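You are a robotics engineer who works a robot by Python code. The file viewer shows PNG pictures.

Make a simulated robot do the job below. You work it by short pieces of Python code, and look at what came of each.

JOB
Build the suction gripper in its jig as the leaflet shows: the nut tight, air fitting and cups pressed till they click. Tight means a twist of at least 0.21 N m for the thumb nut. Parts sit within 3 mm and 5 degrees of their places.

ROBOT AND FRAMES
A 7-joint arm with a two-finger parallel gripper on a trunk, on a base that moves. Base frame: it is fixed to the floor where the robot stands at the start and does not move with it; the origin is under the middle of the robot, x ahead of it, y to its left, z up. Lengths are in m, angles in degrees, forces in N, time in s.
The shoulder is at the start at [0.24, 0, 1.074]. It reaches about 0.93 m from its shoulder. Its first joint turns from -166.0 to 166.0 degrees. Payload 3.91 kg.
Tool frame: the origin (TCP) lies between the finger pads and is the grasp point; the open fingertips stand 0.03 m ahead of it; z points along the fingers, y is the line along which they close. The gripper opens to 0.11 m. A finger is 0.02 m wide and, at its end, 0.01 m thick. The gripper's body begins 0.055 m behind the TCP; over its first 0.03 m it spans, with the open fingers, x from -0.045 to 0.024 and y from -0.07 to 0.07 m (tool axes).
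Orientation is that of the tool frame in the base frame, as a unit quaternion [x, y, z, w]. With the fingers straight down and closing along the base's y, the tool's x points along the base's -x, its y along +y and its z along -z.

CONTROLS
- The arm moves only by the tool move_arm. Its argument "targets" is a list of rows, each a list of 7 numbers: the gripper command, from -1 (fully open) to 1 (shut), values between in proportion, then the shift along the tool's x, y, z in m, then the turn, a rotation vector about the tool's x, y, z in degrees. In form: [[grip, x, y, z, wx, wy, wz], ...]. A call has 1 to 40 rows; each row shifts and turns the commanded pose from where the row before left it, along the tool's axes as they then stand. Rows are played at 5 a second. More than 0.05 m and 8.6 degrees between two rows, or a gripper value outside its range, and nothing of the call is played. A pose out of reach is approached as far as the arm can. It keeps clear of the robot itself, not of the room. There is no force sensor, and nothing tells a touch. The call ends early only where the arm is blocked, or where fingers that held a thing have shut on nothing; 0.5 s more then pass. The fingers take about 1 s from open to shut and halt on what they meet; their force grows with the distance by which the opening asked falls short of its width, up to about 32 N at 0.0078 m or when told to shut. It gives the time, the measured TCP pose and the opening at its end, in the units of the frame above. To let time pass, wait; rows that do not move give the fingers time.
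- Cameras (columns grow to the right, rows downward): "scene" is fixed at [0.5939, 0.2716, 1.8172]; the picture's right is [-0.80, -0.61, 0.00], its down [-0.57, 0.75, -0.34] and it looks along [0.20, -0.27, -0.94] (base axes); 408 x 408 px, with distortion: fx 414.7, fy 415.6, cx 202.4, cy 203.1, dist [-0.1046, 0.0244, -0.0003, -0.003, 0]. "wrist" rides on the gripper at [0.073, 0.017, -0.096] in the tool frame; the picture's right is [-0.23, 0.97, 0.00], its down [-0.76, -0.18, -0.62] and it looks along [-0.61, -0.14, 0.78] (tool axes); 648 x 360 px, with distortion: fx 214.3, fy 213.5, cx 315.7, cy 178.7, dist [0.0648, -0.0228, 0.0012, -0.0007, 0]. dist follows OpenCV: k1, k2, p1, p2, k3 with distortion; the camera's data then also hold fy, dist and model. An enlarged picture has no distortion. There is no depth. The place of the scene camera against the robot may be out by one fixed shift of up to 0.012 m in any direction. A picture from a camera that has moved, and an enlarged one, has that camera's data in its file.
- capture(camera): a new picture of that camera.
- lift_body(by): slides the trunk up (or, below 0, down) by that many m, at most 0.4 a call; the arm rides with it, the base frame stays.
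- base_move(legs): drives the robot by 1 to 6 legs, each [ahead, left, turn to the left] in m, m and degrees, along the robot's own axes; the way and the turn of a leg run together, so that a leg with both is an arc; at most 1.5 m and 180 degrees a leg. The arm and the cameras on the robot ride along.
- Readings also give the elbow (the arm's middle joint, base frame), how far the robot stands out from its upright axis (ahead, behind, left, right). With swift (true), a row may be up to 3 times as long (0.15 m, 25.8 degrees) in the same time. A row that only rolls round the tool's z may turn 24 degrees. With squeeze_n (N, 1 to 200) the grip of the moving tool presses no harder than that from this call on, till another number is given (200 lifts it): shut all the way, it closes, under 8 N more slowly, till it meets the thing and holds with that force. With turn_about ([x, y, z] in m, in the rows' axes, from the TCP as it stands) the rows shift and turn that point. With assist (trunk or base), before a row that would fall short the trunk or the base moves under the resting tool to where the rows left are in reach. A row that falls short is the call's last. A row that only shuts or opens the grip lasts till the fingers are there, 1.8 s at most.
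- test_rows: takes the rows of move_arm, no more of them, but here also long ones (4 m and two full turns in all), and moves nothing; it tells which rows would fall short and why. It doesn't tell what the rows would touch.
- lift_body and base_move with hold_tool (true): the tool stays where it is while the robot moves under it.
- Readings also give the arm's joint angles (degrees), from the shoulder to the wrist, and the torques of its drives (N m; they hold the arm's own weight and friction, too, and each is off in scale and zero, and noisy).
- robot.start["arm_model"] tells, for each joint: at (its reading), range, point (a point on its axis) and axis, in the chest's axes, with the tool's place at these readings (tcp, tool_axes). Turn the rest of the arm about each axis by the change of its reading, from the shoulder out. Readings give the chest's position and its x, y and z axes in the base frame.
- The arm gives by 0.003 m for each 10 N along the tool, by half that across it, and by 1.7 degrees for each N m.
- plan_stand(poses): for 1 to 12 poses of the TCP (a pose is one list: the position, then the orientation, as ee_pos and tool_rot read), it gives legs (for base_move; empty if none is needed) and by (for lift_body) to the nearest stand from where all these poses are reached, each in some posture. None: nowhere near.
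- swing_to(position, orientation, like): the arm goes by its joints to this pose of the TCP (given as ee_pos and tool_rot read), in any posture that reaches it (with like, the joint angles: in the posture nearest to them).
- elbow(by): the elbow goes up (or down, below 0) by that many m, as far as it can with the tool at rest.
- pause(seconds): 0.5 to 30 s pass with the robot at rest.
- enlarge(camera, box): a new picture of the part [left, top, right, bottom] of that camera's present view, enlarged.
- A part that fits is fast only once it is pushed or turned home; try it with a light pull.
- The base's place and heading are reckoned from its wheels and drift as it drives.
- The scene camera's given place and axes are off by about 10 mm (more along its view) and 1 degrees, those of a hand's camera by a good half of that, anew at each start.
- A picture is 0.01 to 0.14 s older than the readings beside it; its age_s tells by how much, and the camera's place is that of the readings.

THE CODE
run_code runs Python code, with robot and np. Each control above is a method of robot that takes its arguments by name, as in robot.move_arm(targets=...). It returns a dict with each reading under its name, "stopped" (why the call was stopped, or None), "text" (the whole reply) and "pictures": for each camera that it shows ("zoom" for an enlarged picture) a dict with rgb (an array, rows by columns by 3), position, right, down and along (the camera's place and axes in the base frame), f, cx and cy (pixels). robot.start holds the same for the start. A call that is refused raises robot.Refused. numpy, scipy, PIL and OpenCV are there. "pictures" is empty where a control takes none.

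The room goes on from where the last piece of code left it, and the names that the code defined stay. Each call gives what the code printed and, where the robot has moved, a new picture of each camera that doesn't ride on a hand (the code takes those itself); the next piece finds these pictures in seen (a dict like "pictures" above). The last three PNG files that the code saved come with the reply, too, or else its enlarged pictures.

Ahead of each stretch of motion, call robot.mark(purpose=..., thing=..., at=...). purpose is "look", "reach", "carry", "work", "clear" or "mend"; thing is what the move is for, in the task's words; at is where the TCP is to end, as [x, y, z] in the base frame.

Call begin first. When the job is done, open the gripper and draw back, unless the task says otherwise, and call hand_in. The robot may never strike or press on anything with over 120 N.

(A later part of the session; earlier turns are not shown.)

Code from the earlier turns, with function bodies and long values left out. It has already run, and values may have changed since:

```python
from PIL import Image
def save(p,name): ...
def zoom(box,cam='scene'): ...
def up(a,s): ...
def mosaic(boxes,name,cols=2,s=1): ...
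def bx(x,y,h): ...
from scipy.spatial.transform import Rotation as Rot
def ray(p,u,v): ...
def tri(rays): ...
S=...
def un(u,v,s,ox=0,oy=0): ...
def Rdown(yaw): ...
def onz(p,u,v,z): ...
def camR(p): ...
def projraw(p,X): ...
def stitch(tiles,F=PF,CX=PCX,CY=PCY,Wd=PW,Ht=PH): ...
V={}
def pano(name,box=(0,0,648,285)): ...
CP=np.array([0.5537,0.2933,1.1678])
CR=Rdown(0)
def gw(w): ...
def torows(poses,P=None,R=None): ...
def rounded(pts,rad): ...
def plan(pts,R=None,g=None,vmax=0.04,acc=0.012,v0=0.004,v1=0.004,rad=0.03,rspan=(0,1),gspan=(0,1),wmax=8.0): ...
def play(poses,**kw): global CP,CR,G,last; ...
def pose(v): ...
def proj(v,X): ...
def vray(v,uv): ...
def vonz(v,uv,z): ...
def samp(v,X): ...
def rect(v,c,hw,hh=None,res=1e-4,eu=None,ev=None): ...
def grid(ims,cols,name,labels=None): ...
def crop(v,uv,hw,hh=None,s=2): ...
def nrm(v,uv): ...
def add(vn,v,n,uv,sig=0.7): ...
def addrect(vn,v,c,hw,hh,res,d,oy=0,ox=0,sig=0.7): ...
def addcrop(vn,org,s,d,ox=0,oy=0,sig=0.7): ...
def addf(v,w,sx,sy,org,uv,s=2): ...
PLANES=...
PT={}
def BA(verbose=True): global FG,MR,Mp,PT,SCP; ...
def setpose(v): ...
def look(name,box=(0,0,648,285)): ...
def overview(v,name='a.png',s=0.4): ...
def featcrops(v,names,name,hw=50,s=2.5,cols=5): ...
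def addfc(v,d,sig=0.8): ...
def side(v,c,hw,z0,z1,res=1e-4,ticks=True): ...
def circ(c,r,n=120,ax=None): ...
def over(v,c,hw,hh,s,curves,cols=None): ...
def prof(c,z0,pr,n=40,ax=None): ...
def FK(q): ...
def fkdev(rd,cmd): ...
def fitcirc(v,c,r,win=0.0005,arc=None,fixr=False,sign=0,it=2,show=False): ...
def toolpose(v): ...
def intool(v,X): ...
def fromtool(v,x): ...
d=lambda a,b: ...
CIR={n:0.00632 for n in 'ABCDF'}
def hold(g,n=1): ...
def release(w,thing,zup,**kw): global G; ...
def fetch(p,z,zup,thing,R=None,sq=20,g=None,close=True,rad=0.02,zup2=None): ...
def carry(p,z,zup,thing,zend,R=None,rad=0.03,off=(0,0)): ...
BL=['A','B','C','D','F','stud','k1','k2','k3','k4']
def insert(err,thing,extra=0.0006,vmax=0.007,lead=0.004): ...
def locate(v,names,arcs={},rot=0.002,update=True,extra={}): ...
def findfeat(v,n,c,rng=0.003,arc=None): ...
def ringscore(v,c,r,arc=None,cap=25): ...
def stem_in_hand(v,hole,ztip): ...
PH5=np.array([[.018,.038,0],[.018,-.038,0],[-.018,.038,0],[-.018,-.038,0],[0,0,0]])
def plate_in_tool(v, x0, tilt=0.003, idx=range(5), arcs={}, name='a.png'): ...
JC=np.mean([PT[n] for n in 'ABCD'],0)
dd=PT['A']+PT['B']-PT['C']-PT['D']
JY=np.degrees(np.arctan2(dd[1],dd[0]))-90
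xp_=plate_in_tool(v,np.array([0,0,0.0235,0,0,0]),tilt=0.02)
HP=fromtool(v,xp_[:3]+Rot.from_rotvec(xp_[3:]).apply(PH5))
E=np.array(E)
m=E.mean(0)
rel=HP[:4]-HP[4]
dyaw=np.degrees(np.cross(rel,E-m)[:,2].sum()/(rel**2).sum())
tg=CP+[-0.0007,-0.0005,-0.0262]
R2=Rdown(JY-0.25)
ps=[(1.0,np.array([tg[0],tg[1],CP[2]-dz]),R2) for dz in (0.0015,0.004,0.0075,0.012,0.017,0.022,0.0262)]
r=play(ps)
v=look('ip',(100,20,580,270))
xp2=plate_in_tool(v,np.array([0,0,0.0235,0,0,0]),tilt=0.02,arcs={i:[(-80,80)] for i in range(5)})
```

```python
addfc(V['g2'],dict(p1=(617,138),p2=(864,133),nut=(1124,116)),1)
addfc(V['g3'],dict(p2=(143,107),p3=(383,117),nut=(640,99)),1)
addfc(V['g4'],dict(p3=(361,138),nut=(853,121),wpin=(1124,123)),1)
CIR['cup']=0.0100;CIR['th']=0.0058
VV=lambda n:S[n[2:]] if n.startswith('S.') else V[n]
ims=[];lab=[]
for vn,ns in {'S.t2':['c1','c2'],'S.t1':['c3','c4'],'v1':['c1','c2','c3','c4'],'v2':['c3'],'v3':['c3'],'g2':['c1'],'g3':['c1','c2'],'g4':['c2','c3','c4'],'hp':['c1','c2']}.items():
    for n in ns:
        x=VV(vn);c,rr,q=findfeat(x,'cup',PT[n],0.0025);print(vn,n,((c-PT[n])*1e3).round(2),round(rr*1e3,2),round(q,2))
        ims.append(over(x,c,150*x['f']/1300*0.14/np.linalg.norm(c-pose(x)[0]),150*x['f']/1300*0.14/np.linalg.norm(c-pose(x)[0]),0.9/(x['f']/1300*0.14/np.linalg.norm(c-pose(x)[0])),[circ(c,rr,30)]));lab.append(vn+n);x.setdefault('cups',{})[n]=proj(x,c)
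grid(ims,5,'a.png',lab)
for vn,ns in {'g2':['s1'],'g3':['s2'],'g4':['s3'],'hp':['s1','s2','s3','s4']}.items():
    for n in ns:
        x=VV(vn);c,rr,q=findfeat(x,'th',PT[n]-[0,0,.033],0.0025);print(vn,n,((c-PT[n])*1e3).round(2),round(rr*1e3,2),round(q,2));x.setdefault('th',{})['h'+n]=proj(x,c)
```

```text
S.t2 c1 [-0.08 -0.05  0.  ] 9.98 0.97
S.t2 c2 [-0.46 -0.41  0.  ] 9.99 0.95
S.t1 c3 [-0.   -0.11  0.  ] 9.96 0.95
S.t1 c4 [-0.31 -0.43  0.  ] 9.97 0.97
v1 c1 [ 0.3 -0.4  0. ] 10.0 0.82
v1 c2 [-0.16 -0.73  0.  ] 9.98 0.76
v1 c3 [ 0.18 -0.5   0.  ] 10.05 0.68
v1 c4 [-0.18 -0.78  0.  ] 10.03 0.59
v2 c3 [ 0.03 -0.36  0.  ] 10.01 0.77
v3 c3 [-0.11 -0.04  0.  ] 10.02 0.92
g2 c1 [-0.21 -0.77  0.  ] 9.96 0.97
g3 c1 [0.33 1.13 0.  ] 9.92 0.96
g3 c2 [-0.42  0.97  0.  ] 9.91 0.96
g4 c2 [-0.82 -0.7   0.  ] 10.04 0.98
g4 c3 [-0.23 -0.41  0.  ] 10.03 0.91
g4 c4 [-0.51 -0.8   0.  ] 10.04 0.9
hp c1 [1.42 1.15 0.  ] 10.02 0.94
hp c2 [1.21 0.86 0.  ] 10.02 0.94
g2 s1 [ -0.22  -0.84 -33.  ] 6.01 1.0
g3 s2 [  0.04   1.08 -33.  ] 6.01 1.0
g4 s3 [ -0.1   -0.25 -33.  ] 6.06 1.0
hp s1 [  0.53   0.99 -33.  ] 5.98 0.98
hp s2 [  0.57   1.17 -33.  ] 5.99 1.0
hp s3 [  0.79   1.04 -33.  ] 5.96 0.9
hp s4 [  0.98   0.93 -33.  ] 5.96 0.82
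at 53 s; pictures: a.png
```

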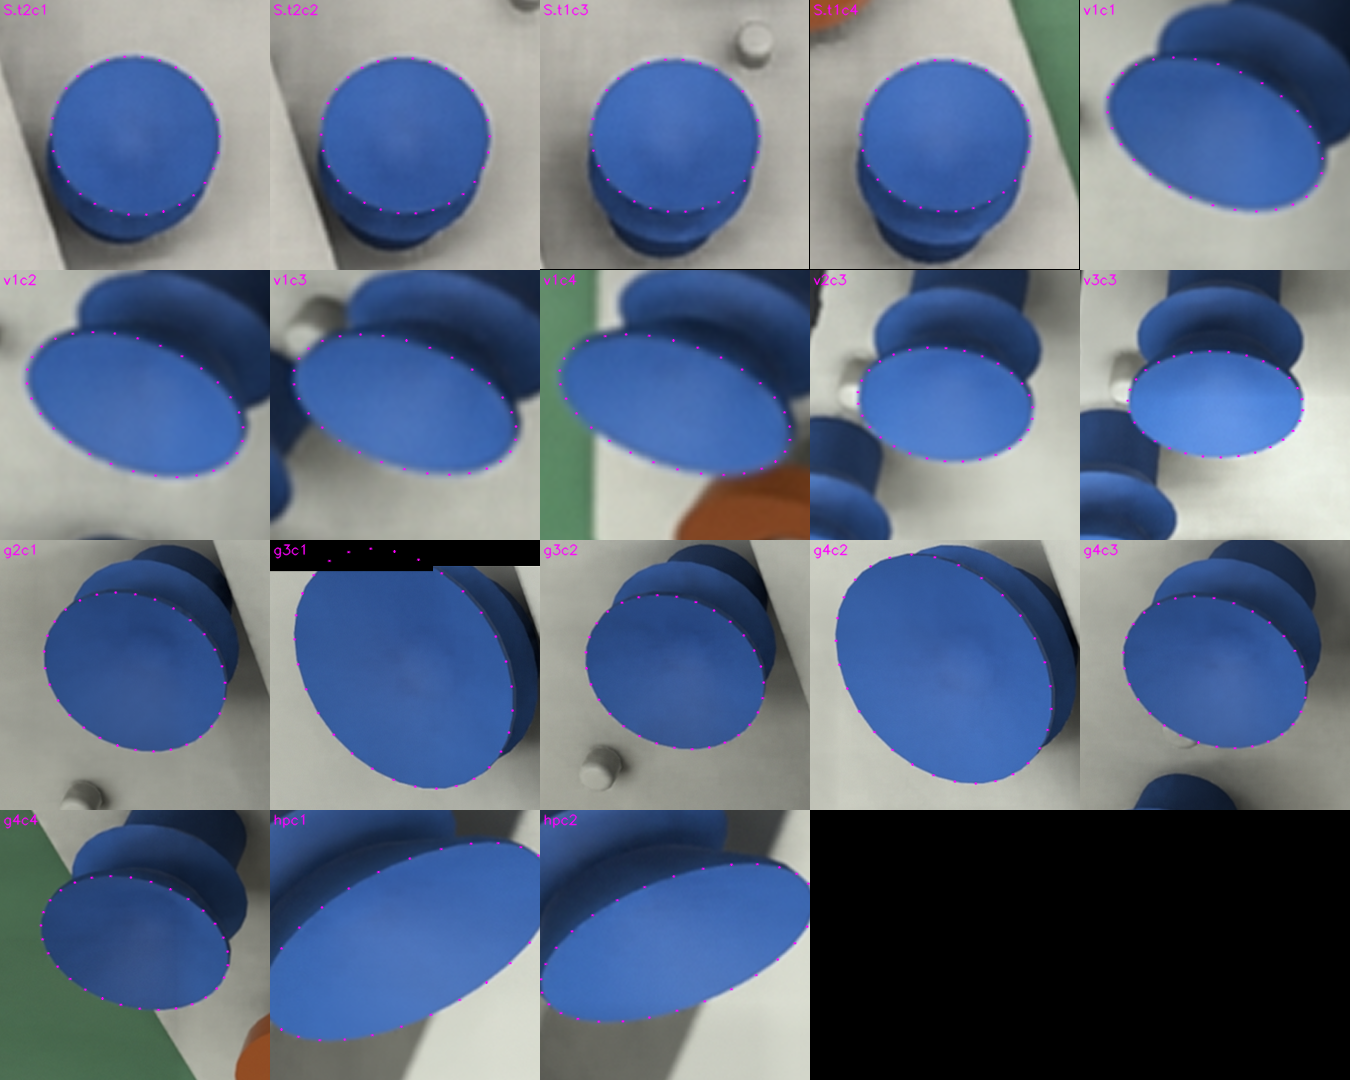

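```python
for vn in ['S.t1','S.t2','v1','v2','v3','g2','g3','g4','hp']:
    x=VV(vn)
    for n,uv in {**x.get('cups',{}),**x.get('th',{})}.items(): add(vn.split('.')[0],x,n,uv,0.6)
for i,n in enumerate(['pnl','pnr','pfl','pfr','pc']):
    x=V['hp'];c,rr,q=findfeat(x,'ph' if i<4 else 'pcn',PT[n]);add('hp',x,n,proj(x,c),0.7)
for vn in ('h2','h3','h4','i2'):
    for n,uv in V[vn]['ob'].items():
        if n.startswith('sc'): add(vn,V[vn],n,uv,0.6)
PLANES[2]+=['hs1','hs2','hs3','hs4'];PLANES[-1].append('scfl')
for k in '1234': PT['hs'+k]=PT['s'+k]-[0,0,.033]
keep={n:PT[n].copy() for n in BL};scm=np.mean([PT[n] for n in PLANES[-1]],0);Mp_old,MR_old=Mp.copy(),MR.copy()
BA()
sh=np.mean([PT[n] for n in PLANES[-1]],0)-scm;print('jig shift',sh)
PT.update({n:x+sh for n,x in keep.items()})
```

```text
rms 0.57 bad [(('v2', 'c2'), array([-3.1,  0.1]))] finger [ 0.2  0.6  0.5  0.   0.6 -0.4 -0.3  0.6  0.4 -0.5 -0.3 -0.2 -0.5 -0.7 -0.3  0.4]
scene [-0.0123 -0.0021 -0.0043] [ 0.57 -1.21 -0.28] mount [0.0098 0.006  0.0029] [0.0002 0.0002 0.0004] [-0.08  0.29 -0.37] [0.05 0.06 0.05] FG [0.0097 0.0009 0.03  ]
g2 [0.0002 0.0009 0.0002] [-0.08  0.03 -0.01]
g3 [-0.0002 -0.0008  0.0007] [-0.03  0.09  0.07]
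g4 [-0.0001  0.0001 -0.0002] [-0.04 -0.18  0.03]
h2 [-0.0001  0.0006 -0.0001] [-0.02  0.09 -0.01]
h3 [-0.0001  0.001   0.    ] [ 0.03 -0.01 -0.01]
h4 [-0.0005 -0.0003 -0.0001] [-0.06 -0.06 -0.02]
hp [-0.0004 -0.0006  0.0001] [-0.01  0.13 -0.04]
i2 [-0.      0.0003  0.001 ] [-0.06  0.01  0.01]
v0 [-0.0021 -0.0024 -0.    ] [-0.    0.03  0.07]
v1 [ 0.0003 -0.0003 -0.0005] [-0.01  0.06  0.11]
v2 [ 0.0012 -0.0003  0.0006] [-0.23  0.03 -0.  ]
v3 [-0.0003  0.0001 -0.0009] [ 0.13 -0.14 -0.08]
v4 [ 0.0001  0.     -0.0004] [ 0.12 -0.04 -0.09]
v5 [ 0.0002 -0.0006 -0.0002] [ 0.23 -0.12 -0.11]
A [0.9294 0.2352 0.9086] [0.0003 0.0003 0.0005]
B [0.8999 0.2557 0.9086] [0.0003 0.0003 0.0005]
C [0.8862 0.1727 0.9086] [0.0003 0.0003 0.0005]
D [0.8567 0.1933 0.9086] [0.0003 0.0003 0.0005]
F [0.8467 0.1613 0.9086] [0.0002 0.0003 0.0005]
c1 [ 0.6943 -0.0457  0.9035] [0.0002 0.0003 0.0005]
c2 [ 0.7375 -0.0792  0.9035] [0.0002 0.0003 0.0005]
c3 [ 0.7759 -0.1187  0.9034] [0.0003 0.0004 0.0005]
c4 [ 0.7868 -0.1569  0.9034] [0.0003 0.0004 0.0005]
fit [ 0.8551 -0.1254  0.9181] [0.0005 0.0005 0.0007]
hs1 [ 0.6981 -0.0021  0.8966] [0.0002 0.0003 0.0005]
hs2 [ 0.7372 -0.0329  0.8966] [0.0002 0.0003 0.0005]
hs3 [ 0.7764 -0.0637  0.8966] [0.0003 0.0003 0.0005]
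hs4 [ 0.8155 -0.0943  0.8966] [0.0006 0.0004 0.0005]
k1 [0.8212 0.1596 0.9085] [0.0002 0.0002 0.0005]
k2 [0.8997 0.2729 0.9086] [0.0003 0.0003 0.0005]
k3 [0.9459 0.2412 0.9086] [0.0004 0.0003 0.0005]
k4 [0.8776 0.1425 0.9086] [0.0003 0.0003 0.0005]
nut [ 0.6743 -0.2268  0.8972] [0.0003 0.0005 0.0005]
p1 [ 0.6609 -0.0493  0.8871] [0.0002 0.0003 0.0005]
p2 [ 0.7002 -0.0802  0.8871] [0.0002 0.0003 0.0005]
p3 [ 0.7395 -0.1111  0.8871] [0.0003 0.0004 0.0005]
p4 [ 0.7788 -0.1417  0.8871] [0.0004 0.0005 0.0005]
pc [ 0.5498 -0.135   0.8982] [0.0003 0.0004 0.0005]
pfl [ 0.5888 -0.1196  0.8982] [0.0003 0.0004 0.0005]
pfr [ 0.5369 -0.175   0.8982] [0.0003 0.0005 0.0005]
pnl [ 0.5625 -0.095   0.8982] [0.0003 0.0004 0.0005]
pnr [ 0.5107 -0.1504  0.8982] [0.0003 0.0004 0.0005]
s1 [ 0.6981 -0.0021  0.9298] [0.0002 0.0003 0.0005]
s2 [ 0.7373 -0.033   0.9298] [0.0003 0.0003 0.0005]
s3 [ 0.7764 -0.0637  0.9299] [0.0003 0.0003 0.0005]
s4 [ 0.8157 -0.0943  0.9298] [0.0003 0.0004 0.0005]
scfl [0.9711 0.25   0.8904] [0.0004 0.0003 0.0005]
scfr [0.8672 0.0997 0.8904] [0.0003 0.0003 0.0005]
scnl [0.899  0.3001 0.8904] [0.0003 0.0003 0.0005]
scnr [0.7949 0.1497 0.8904] [0.0002 0.0002 0.0005]
stud [0.893  0.2144 0.9327] [0.0003 0.0003 0.0005]
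t1 [ 0.6632 -0.0059  0.8966] [0.0002 0.0003 0.0005]
t2 [0.6938 0.033  0.8967] [0.0002 0.0003 0.0005]
t3 [ 0.89   -0.1215  0.8966] [0.0005 0.0005 0.0005]
t4 [ 0.8592 -0.1604  0.8967] [0.0005 0.0005 0.0005]
wpin [ 0.8182 -0.1726  0.8945] [0.0004 0.0006 0.0006]
jig shift [ 0.00045527 -0.00048747 -0.00022223]
at 53 s; pictures: none, as the robot has not moved
```

```python
x=V['g4'];wz=0.8946
for r0 in (0.0105,0.0046):
    for xx in (S['t1'],V['v2'],x):
        CIR['tmp']=r0;c,rr,q=findfeat(xx,'tmp',np.r_[PT['wpin'][:2],wz],0.0015);print(c.round(4),round(rr*1e3,2),round(q,2))
CUP=[(0,.006),(.008,.006),(.0125,.009),(.022,.01)]
z0=0.8815
ims=[over(V['hp'],PT['c1']-[0,0,.011],170,130,2.2,prof(PT['c1'],z0,CUP)),over(V['hp'],PT['c2']-[0,0,.011],170,130,2.2,prof(PT['c2'],z0,CUP)),
 over(x,PT['wpin'],120,92,3.1,prof(c,z0,[(0,.007),(.009,.0105),(.013,.0105)])),over(x,PT['nut']-[0,0,.008],235,180,1.6,prof(PT['nut'],PT['nut'][2],[(0,.015),(-.014,.015),(-.019,.01)]))]
grid(ims,2,'a.png')
FIT=[(0,.007),(.016,.007),(.0215,.0065)]
grid([over(V['v2'],PT['fit']-[0,0,.011],70,70,4,prof(PT['fit'],0.8966,FIT)),over(S['t1'],PT['fit']-[0,0,.011],40,40,7,prof(PT['fit'],0.8966,FIT)),over(V['v4'],PT['nut']-[0,0,.008],140,140,2,prof(PT['nut'],PT['nut'][2],[(0,.015),(-.014,.015),(-.019,.01)])),rect(S['t1'],PT['wpin'],.056,res=2e-4)],2,'b.png')
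tu=(PT['t2']-PT['t1']);tu/=np.linalg.norm(tu);tv=np.array([tu[1],-tu[0],0]);print(np.degrees(np.arctan2(tu[1],tu[0])))
for n in ['c1','c2','c3','c4','wpin','fit','p1','p2','p3','p4']: print(n,np.round([(PT[n]-PT['t1'])@tu*1e3,(PT[n]-PT['t1'])@tv*1e3],1))
```

```text
[ 0.8183 -0.1729  0.8946] 10.96 1.0
[ 0.8184 -0.1733  0.8946] 10.99 0.93
[ 0.8181 -0.1731  0.8946] 10.88 0.85
[ 0.8183 -0.1729  0.8946] 4.36 0.88
[ 0.8184 -0.1735  0.8946] 4.23 0.74
[ 0.8182 -0.1731  0.8946] 4.4 1.0
51.83647525003448
c1 [-12.   49.1]
c2 [-11.7 103.7]
c3 [-19.  158.3]
c4 [-42.3 190.4]
wpin [-35.2 224.9]
fit [ 24.6 224.7]
p1 [-35.5  25. ]
p2 [-35.5  75. ]
p3 [-35.5 125. ]
p4 [-35.3 174.8]
at 53 s; pictures: a.png, b.png
```

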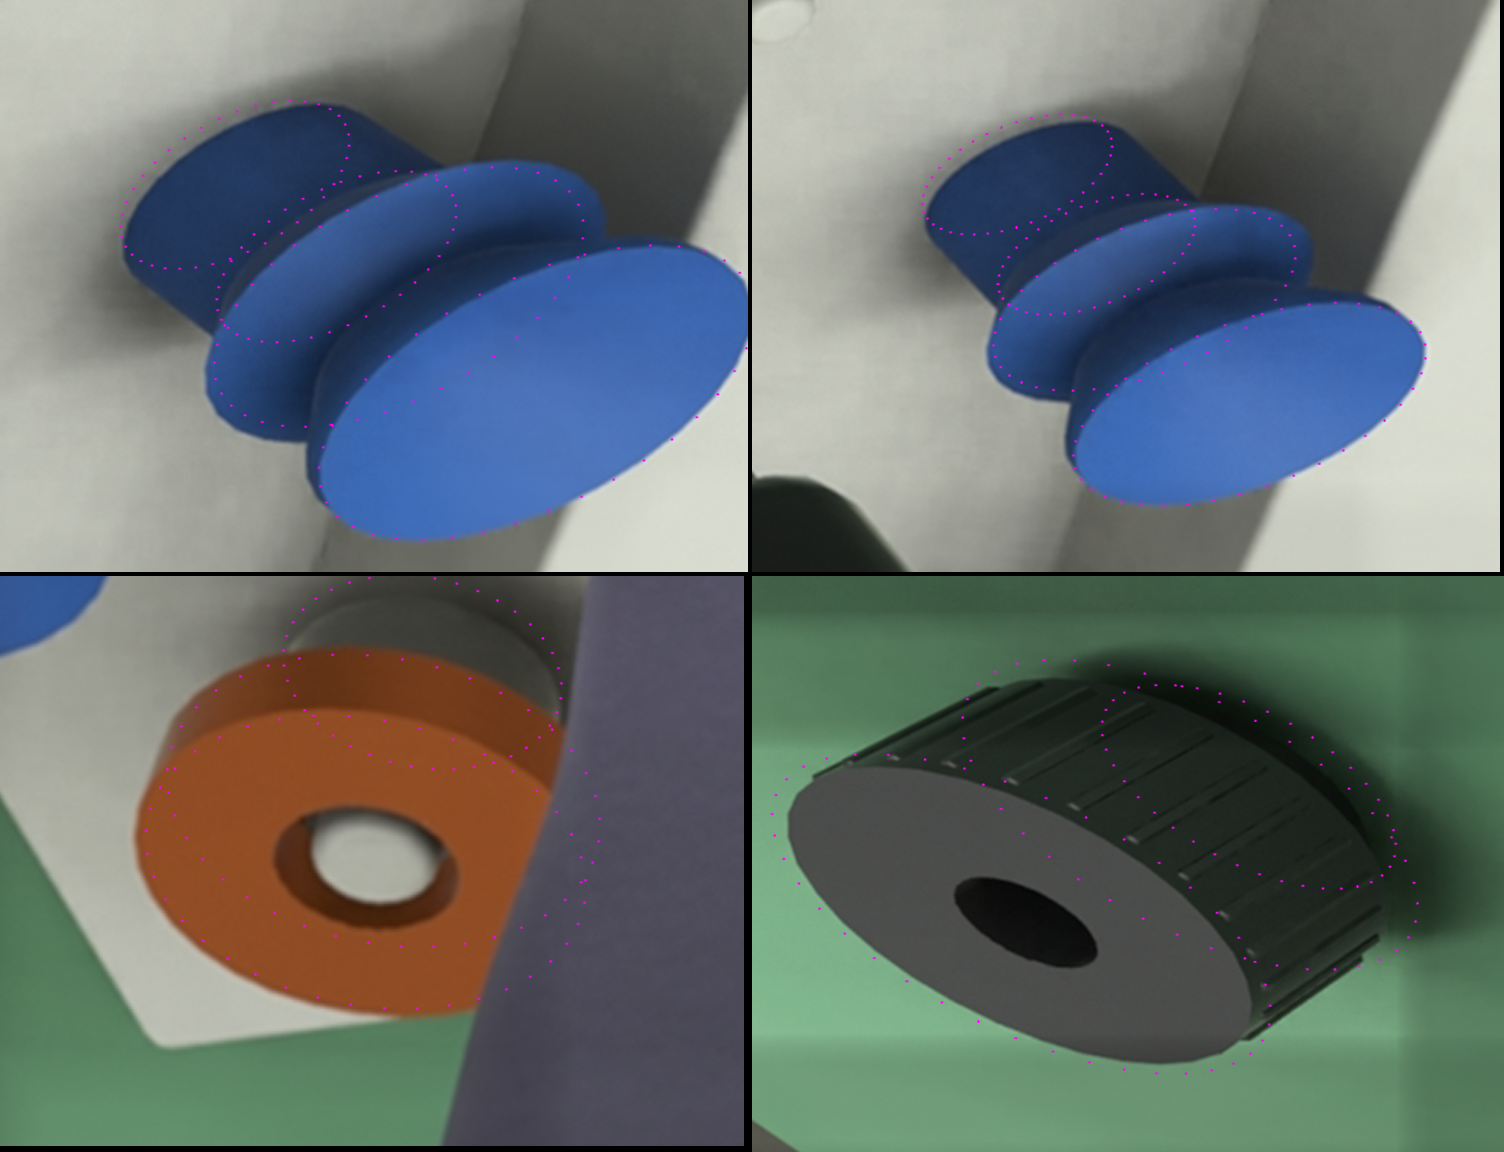

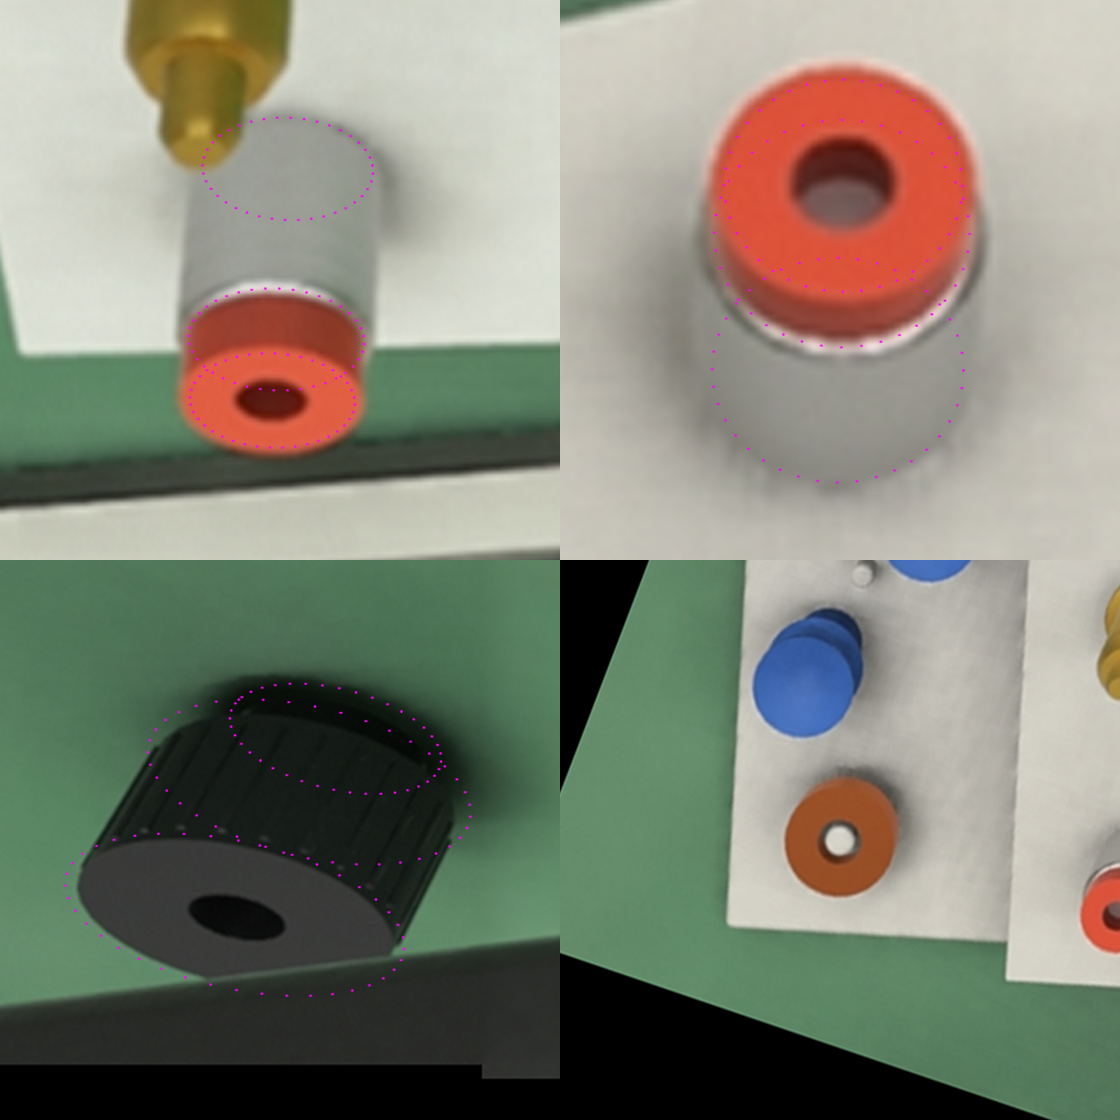

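```python
robot.mark(purpose='clear',thing='clamp plate',at=[float(CP[0]),float(CP[1]),0.995])
play(hold(-1.0))
WS=np.array([0.8182,-0.1729,0.8948])
fetch(WS+[0,0.0003,0],0.9198,0.996,'washer',R=Rdown(-38),g=gw(0.033),close=False,zup2=0.975)
v=look('gw',(60,0,560,285));overview(v,'b.png')
CIR.update(c3=.01,c4=.01,c2=.01,c1=.01,hs1=.006,hs2=.006,hs3=.006,hs4=.006,fit=.0073,nut=.0042,wo=.011,wi=.0044)
locate(v,['c3','c4','hs4','hs3','fit'],update=False)
c,rr,q=findfeat(v,'wi',WS,0.002);print(intool(v,c),rr,q,c)
grid([over(v,c,260,200,2,[circ(c,rr,30),circ(c,.011,40),circ(c-[0,0,.004],.011,40)])],1,'a.png')
```

```text
rows 1 t 53.9 stopped None 
 cmd [0.8922 0.2136 0.9403] read-cmd [-0.0013  0.0004  0.0023] rot [-0.11  0.03  0.03] w 0.1096 
 q [35.3, 101.8, -91.2, 89.9, -78.3, 88.9, -91.1] tau [1.08, 23.06, 13.95, -2.03, 0.05, -0.1, -0.12] trunk [-0.589, 0.094]
rows 15 t 57.6 stopped None 
 cmd [ 0.8182 -0.1726  0.9198] read-cmd [-0.0008 -0.0006  0.0002] rot [ 0.14 -0.29  0.19] w 0.0339 
 q [77.3, 96.7, -89.2, 91.0, -83.3, 90.4, -128.4] tau [1.78, 22.74, 13.67, -1.51, -0.09, -0.28, -0.06] trunk [-0.589, 0.094]
(array([-0.0005,  0.0006, -0.0012]), array([ 0.05, -0.27,  0.17]))
located with ['c3', 'c4', 'hs4', 'fit'] dev [-1.11  0.64  0.09] [ 0.07 -0.32  0.37] block [0. 0.] 0.0 res [ 0.1  0.5  0.1 -0.4 -0.4 -3.   0.2  1.3]
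[-0.00136912 -0.00009913  0.02509362] 0.004418908970721426 1.0 [ 0.81825339 -0.1728415   0.8948    ]
at 58 s; pictures: scene, b.png, a.png
```

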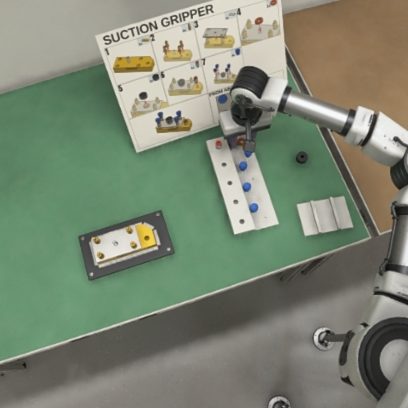

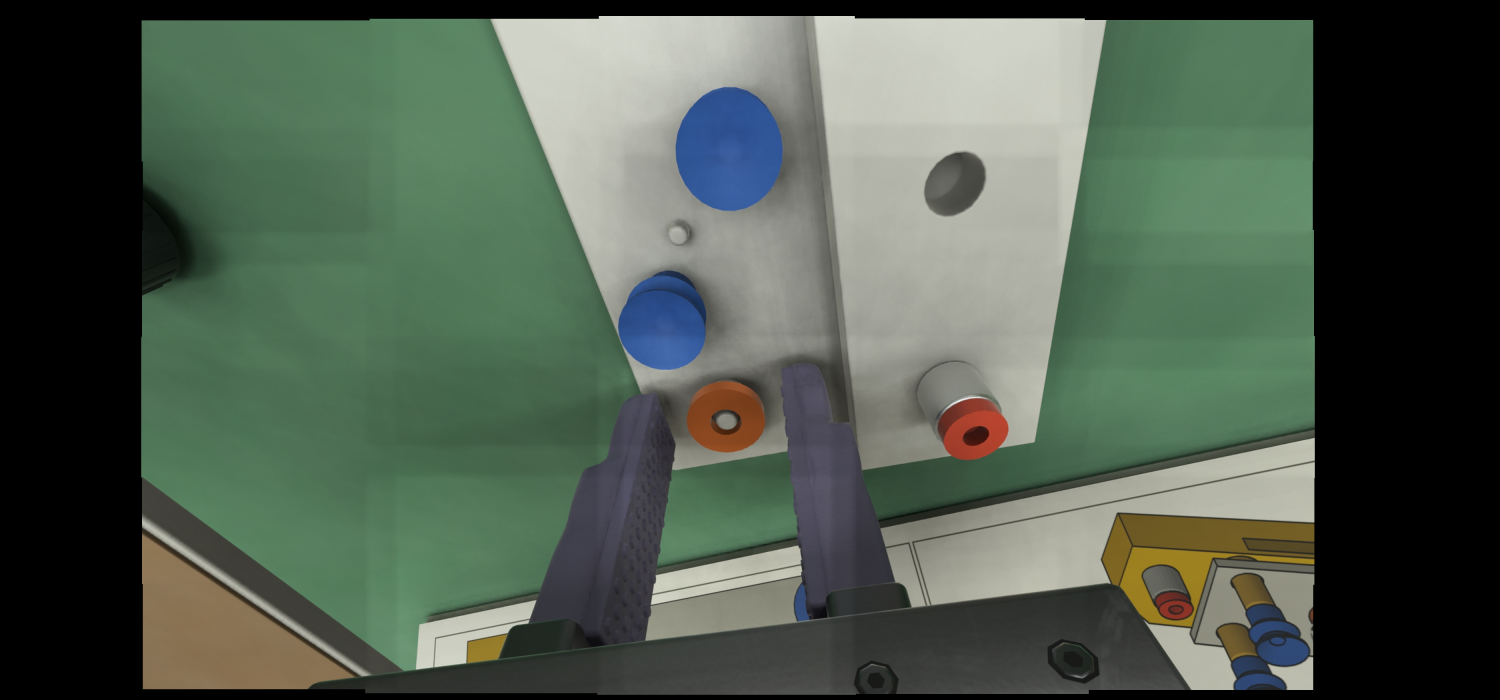

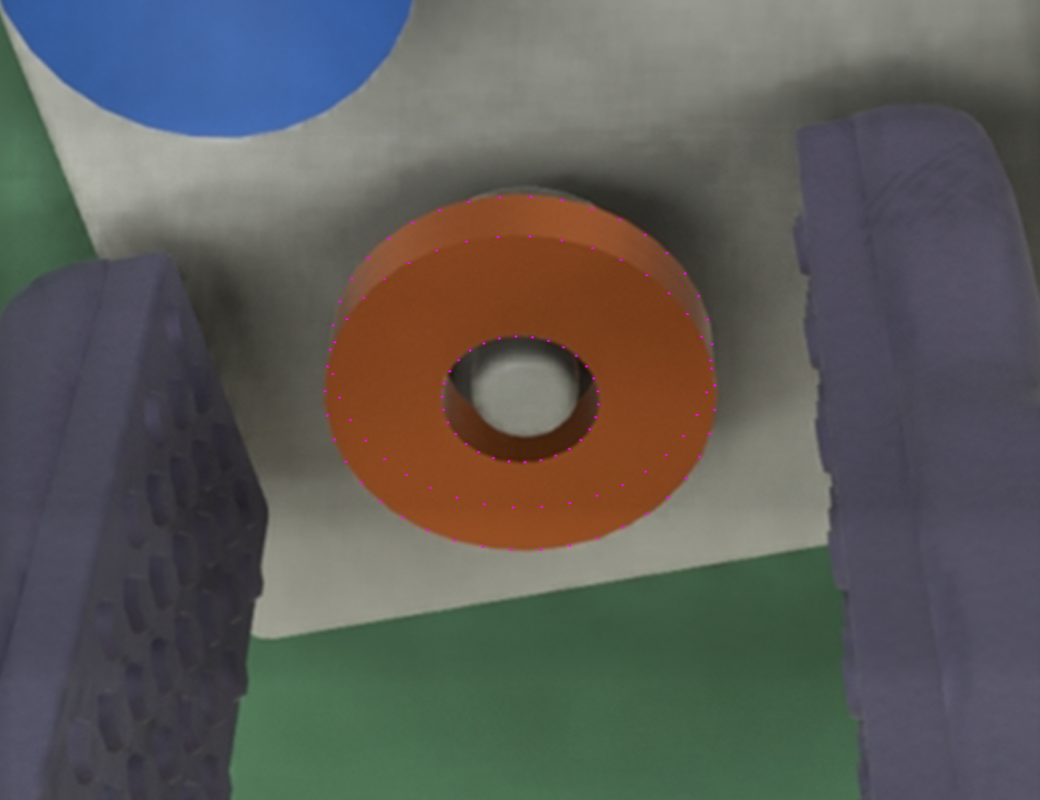

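```python
zs=zoom(bx(125,243,40));Image.fromarray(up(zs['rgb'],2)).save('c.png')
robot.mark(purpose='reach',thing='washer',at=CP.tolist())
r=play(hold(1.0),squeeze_n=15)
if 0.018<r['gripper_width']<0.0235:
    inh=Rdown(-35).apply([-0.0014,0,0])
    carry(PT['stud'],0.9648,0.992,'washer',0.947,R=Rdown(-35),off=(0.0003-inh[0],-0.0006-inh[1]),rad=0.02)
    v=look('hw',(130,20,560,260));overview(v,'b.png')
    locate(v,['F','scnl','scnr','scfl','scfr'])
    c,rr,q=findfeat(v,'wi',fromtool(v,[-.0014,0,.0251]),0.002);print(intool(v,c),rr,q,'vs stud',c-PT['stud'])
    print(fitcirc(v,c,.011,.0003))
    grid([over(v,c,260,200,2,[circ(c,rr,30),circ(c,.011,40),circ(c-[0,0,.004],.011,40),circ(PT['stud'],.003,20)],[(255,0,255)]*3+[(0,255,255)])],1,'a.png')
```

```text
rows 1 t 58.7 stopped None 
 cmd [ 0.8182 -0.1726  0.9198] read-cmd [-0.0008 -0.0007  0.    ] rot [ 0.14 -0.29  0.19] w 0.0208 
 q [77.3, 96.7, -89.2, 91.0, -83.3, 90.4, -128.5] tau [1.85, 23.22, 13.82, -1.16, 0.04, -0.22, -0.03] trunk [-0.589, 0.094]
rows 15 t 62.2 stopped None 
 cmd [0.8917 0.215  0.9648] read-cmd [-0.0008  0.0016  0.0016] rot [ 0.07 -0.14  0.09] w 0.0208 
 q [35.1, 103.2, -89.2, 89.2, -76.9, 90.9, -90.8] tau [0.96, 22.59, 13.0, -2.25, -0.08, -0.31, -0.13] trunk [-0.589, 0.094]
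(array([-0.0007,  0.0016, -0.0003]), array([-0.  , -0.1 ,  0.09]))
located with ['F', 'scnl', 'scnr', 'scfl', 'scfr'] dev [-0.95  1.49 -0.19] [0.03 0.01 0.16] block [ 0.07 -0.02] 0.04 res [-0.  -0.   0.1 -0.1 -0.1  0.3 -0.2 -0.   0.1 -0.2]
[-0.00131533 -0.00009946  0.0251    ] 0.004432442207853086 0.9666666666666667 vs stud [-0.00084301  0.00089367  0.00678173]
(array([0.89181669, 0.21562379, 0.93951051]), np.float64(0.011032849988415801), 0.8916666666666667)
at 62 s; pictures: scene, c.png, b.png, a.png
```

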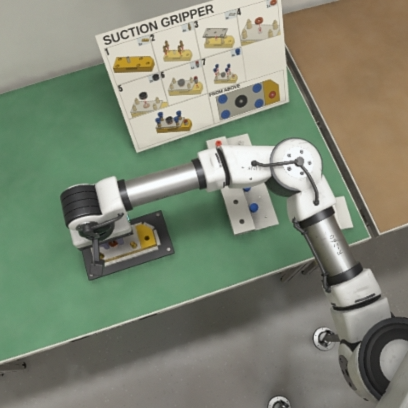

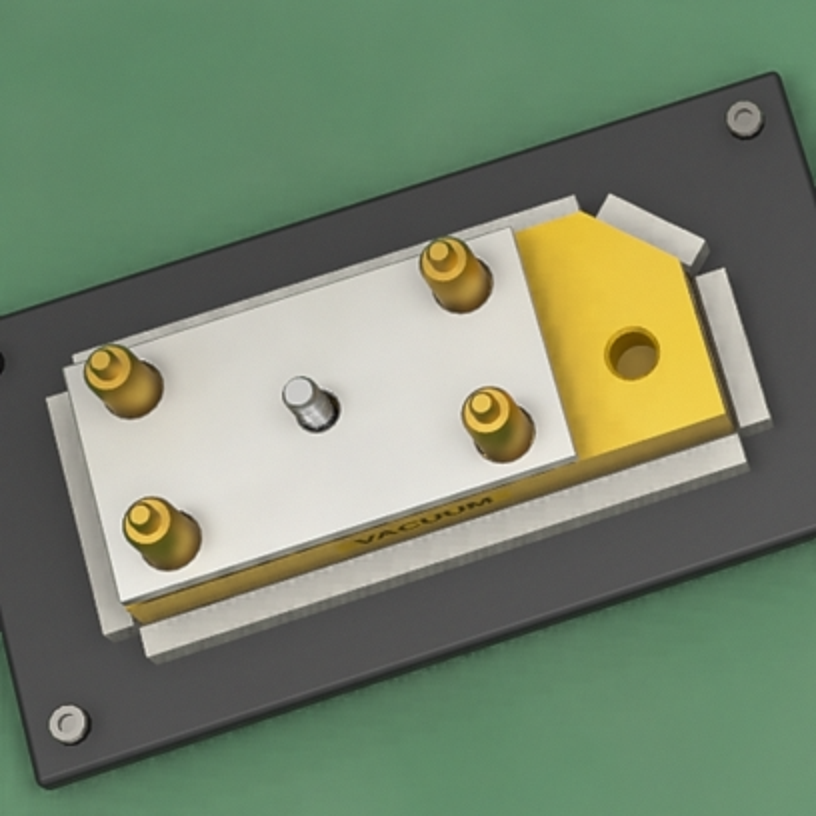

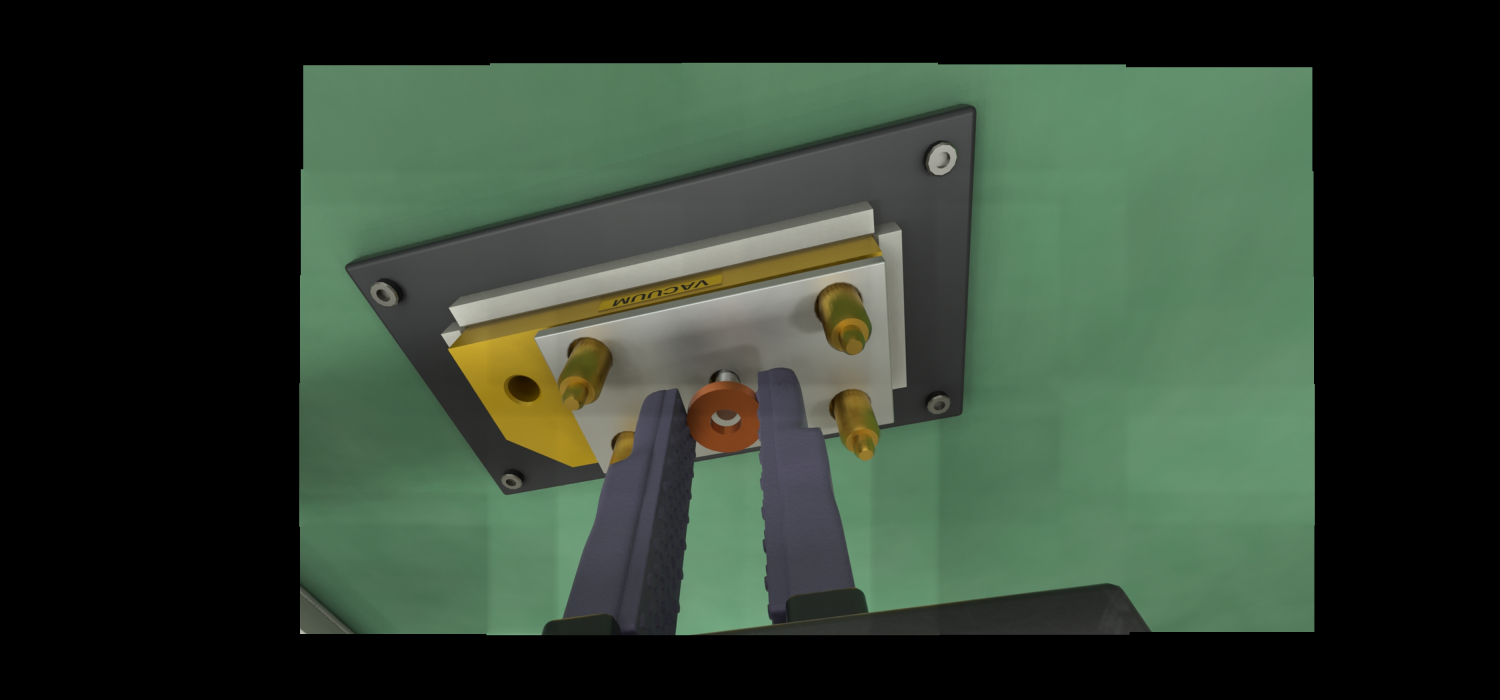

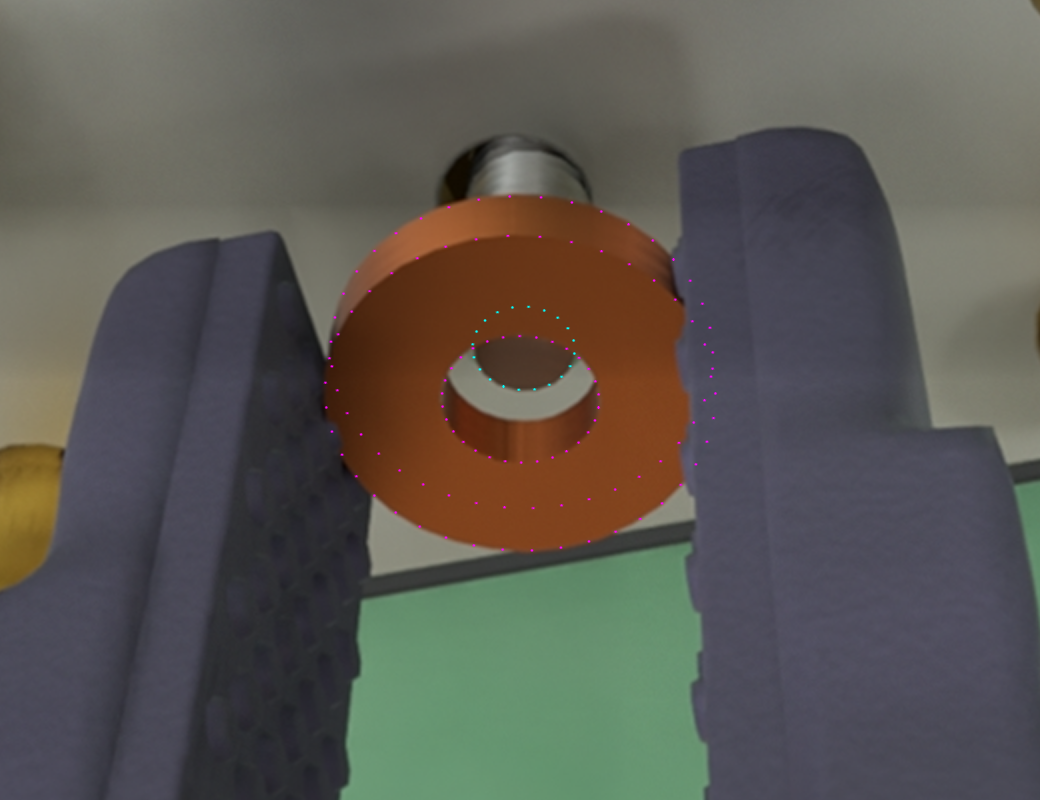

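```python
tg=CP+[0.00075,-0.0008,-0.0177]
robot.mark(purpose='carry',thing='washer',at=tg.tolist())
r=play([(1.0,np.array([tg[0],tg[1],CP[2]-dz]),CR) for dz in (0.0015,0.0045,0.009,0.014,0.0177)]);print(fkdev(r,(CP,CR)))
v=look('iw',(110,30,560,260))
locate(v,['F','stud','scnl','scnr','scfl'])
c,rr,q=findfeat(v,'wo',fromtool(v,[-.0014,0,.0251]),0.002);print(intool(v,c),rr,q,'vs stud',c-PT['stud'])
grid([over(v,c,260,200,2,[circ(c,rr,40),circ(c-[0,0,.004],.011,40),circ(PT['stud'],.003,20)],[(255,0,255)]*2+[(0,255,255)])],1,'a.png')
# nut profile
NUT=[(0,.014),(-.013,.014),(-.018,.01)]
grid([over(V[n],PT['nut']-[0,0,.008],h,h,330/h,prof(PT['nut'],PT['nut'][2],NUT)) for n,h in (('v2',80),('v3',100),('v4',120),('g3',170))],2,'b.png')
im=np.array(Image.open('b.png')).astype(float);Image.fromarray((255*(im/255)**0.5).astype(np.uint8)).save('b.png')
```

```text
rows 5 t 63.6 stopped None 
 cmd [0.8925 0.2142 0.9471] read-cmd [-0.0003  0.0004  0.0024] rot [ 0.07 -0.14  0.09] w 0.0208 
 q [35.3, 101.9, -90.4, 89.7, -78.1, 89.6, -90.8] tau [1.21, 23.56, 13.34, -2.04, 0.08, -0.12, -0.12] trunk [-0.589, 0.094]
(array([-0.0006,  0.0006, -0.0001]), array([ 0.05, -0.04,  0.11]))
located with ['F', 'stud', 'scnl', 'scnr', 'scfl'] dev [-0.55  0.3   0.25] [0.05 0.01 0.15] block [0.03 0.03] -0.04 res [ 0.1 -0.  -0.1 -0.   0.2 -0.1 -0.   0.2 -0.2 -0. ]
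[-0.00131771 -0.00012705  0.02509998] 0.011014979902208389 0.9333333333333333 vs stud [ 0.0002571  -0.00113592 -0.01047593]
at 64 s; pictures: scene, a.png, b.png
```

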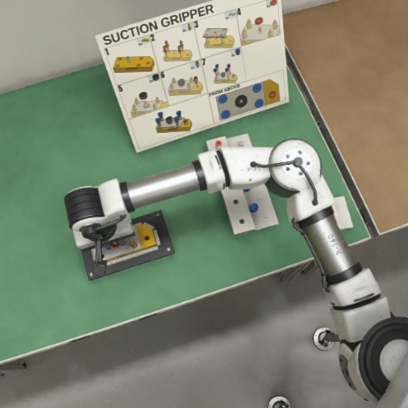

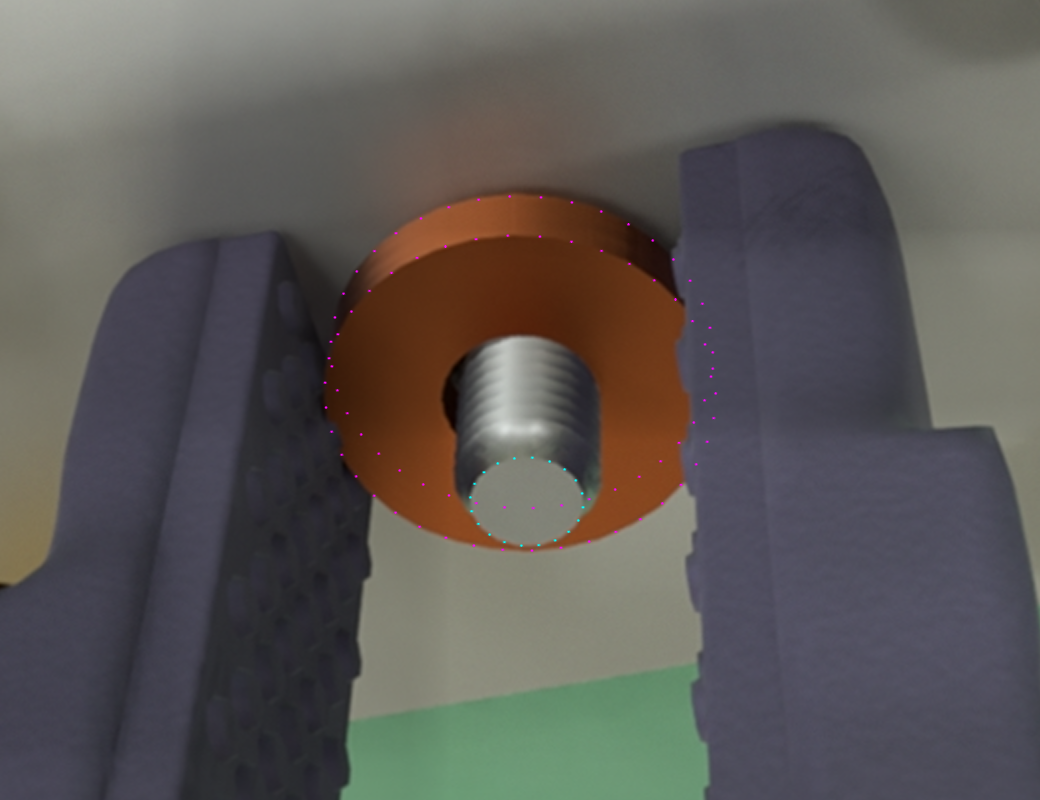

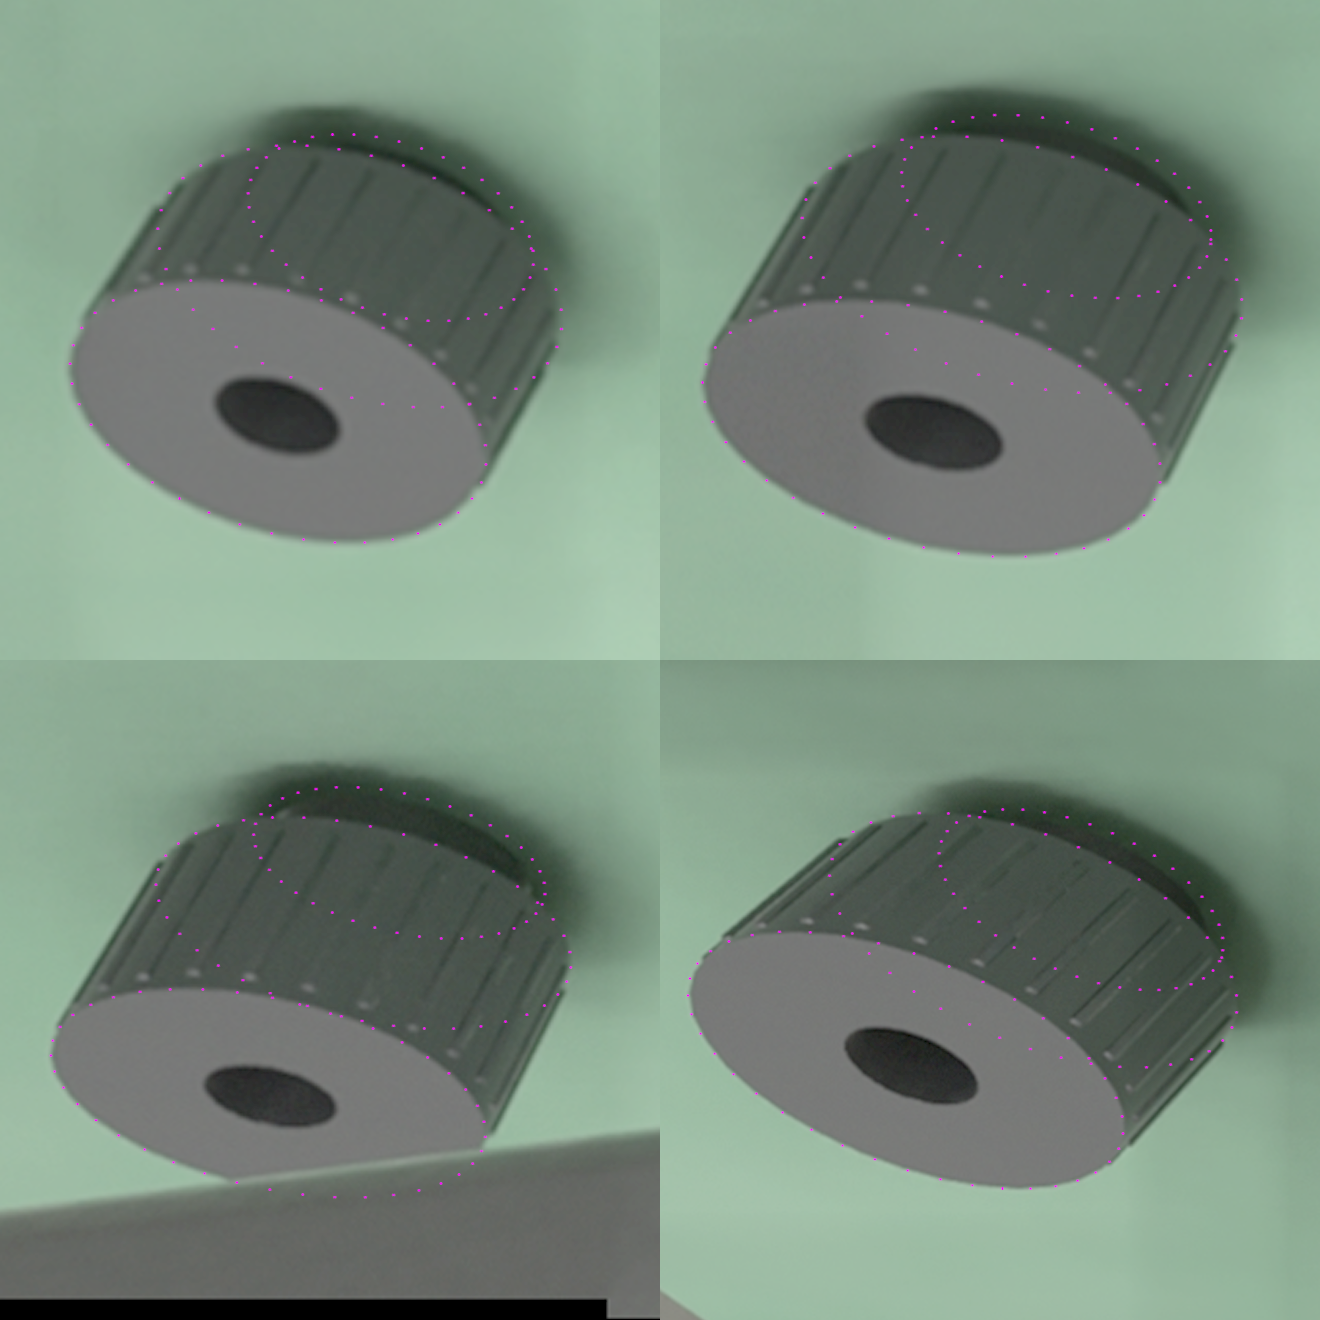

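```python
release(0.031,'washer',0.992)
fetch(PT['nut']+[0.0005,0.0002,0],0.9164,0.993,'thumb nut',g=gw(0.042),close=False,zup2=0.965)
v=look('gn',(0,0,648,270));overview(v,'b.png')
CIR['no']=0.014
def nut_in_tool(v,z0,name='a.png',x0=(0,0)):
    c,rr,q=findfeat(v,'nut',fromtool(v,[x0[0],x0[1],z0]),0.003);c2,r2,q2=fitcirc(v,c,.014,.0004,arc=[(-50,60),(130,230)])
    print('nut in tool',(intool(v,c)*1e3).round(2),round(rr*1e3,3),round(q,2),(intool(v,c2)*1e3).round(2),round(r2*1e3,3),round(q2,2))
    im=over(v,c,300,240,2,[circ(c,rr,20),circ(c2,r2,40),circ(c-[0,0,.013],.014,40)]);grid([(255*(im/255.)**0.6).astype(np.uint8)],1,name)
    return c,r2
nut_in_tool(v,0.0192)
for n in ('v2','v3','g3','g4'): print(n,fitcirc(V[n],PT['nut'],.014,.0004))
print(fitcirc(S['nut'],PT['nut'],.014,.0004))
```

```text
rows 1 t 64.4 stopped None 
 cmd [0.8925 0.2142 0.9471] read-cmd [-0.0003  0.0005  0.0024] rot [0.   0.   0.09] w 0.0312 
 q [35.3, 101.9, -90.4, 89.7, -78.1, 89.6, -90.8] tau [2.06, 23.2, 13.67, -1.75, 0.01, -0.12, 0.01] trunk [-0.589, 0.094]
rows 17 t 68.3 stopped None 
 cmd [ 0.6748 -0.2266  0.9164] read-cmd [0.0004 0.0025 0.0027] rot [-0.07 -0.22  0.2 ] w 0.0414 
 q [100.8, 94.8, -86.2, 108.8, -84.4, 92.0, -137.0] tau [1.22, 20.76, 13.96, -1.26, 0.05, -0.18, 0.1] trunk [-0.589, 0.094]
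(array([-0.0003,  0.0012,  0.0002]), array([-0.16, -0.05,  0.24]))
nut in tool [-0.22 -1.94 19.2 ] 4.255 1.0 [-0.18 -1.94 19.2 ] 13.848 1.0
v2 (array([ 0.67422098, -0.22699705,  0.89719546]), np.float64(0.013964318266243472), 0.9166666666666666)
v3 (array([ 0.67421625, -0.22673284,  0.89719546]), np.float64(0.013951464135357992), 0.9333333333333333)
g3 (array([ 0.67432621, -0.22673181,  0.89719546]), np.float64(0.013968912691781554), 0.9166666666666666)
g4 (array([ 0.67408652, -0.22697443,  0.89719546]), np.float64(0.013946917499856437), 0.9416666666666667)
(array([ 0.6742883 , -0.22695716,  0.89719546]), np.float64(0.013977738032904176), 0.9)
at 68 s; pictures: scene, b.png, a.png
```

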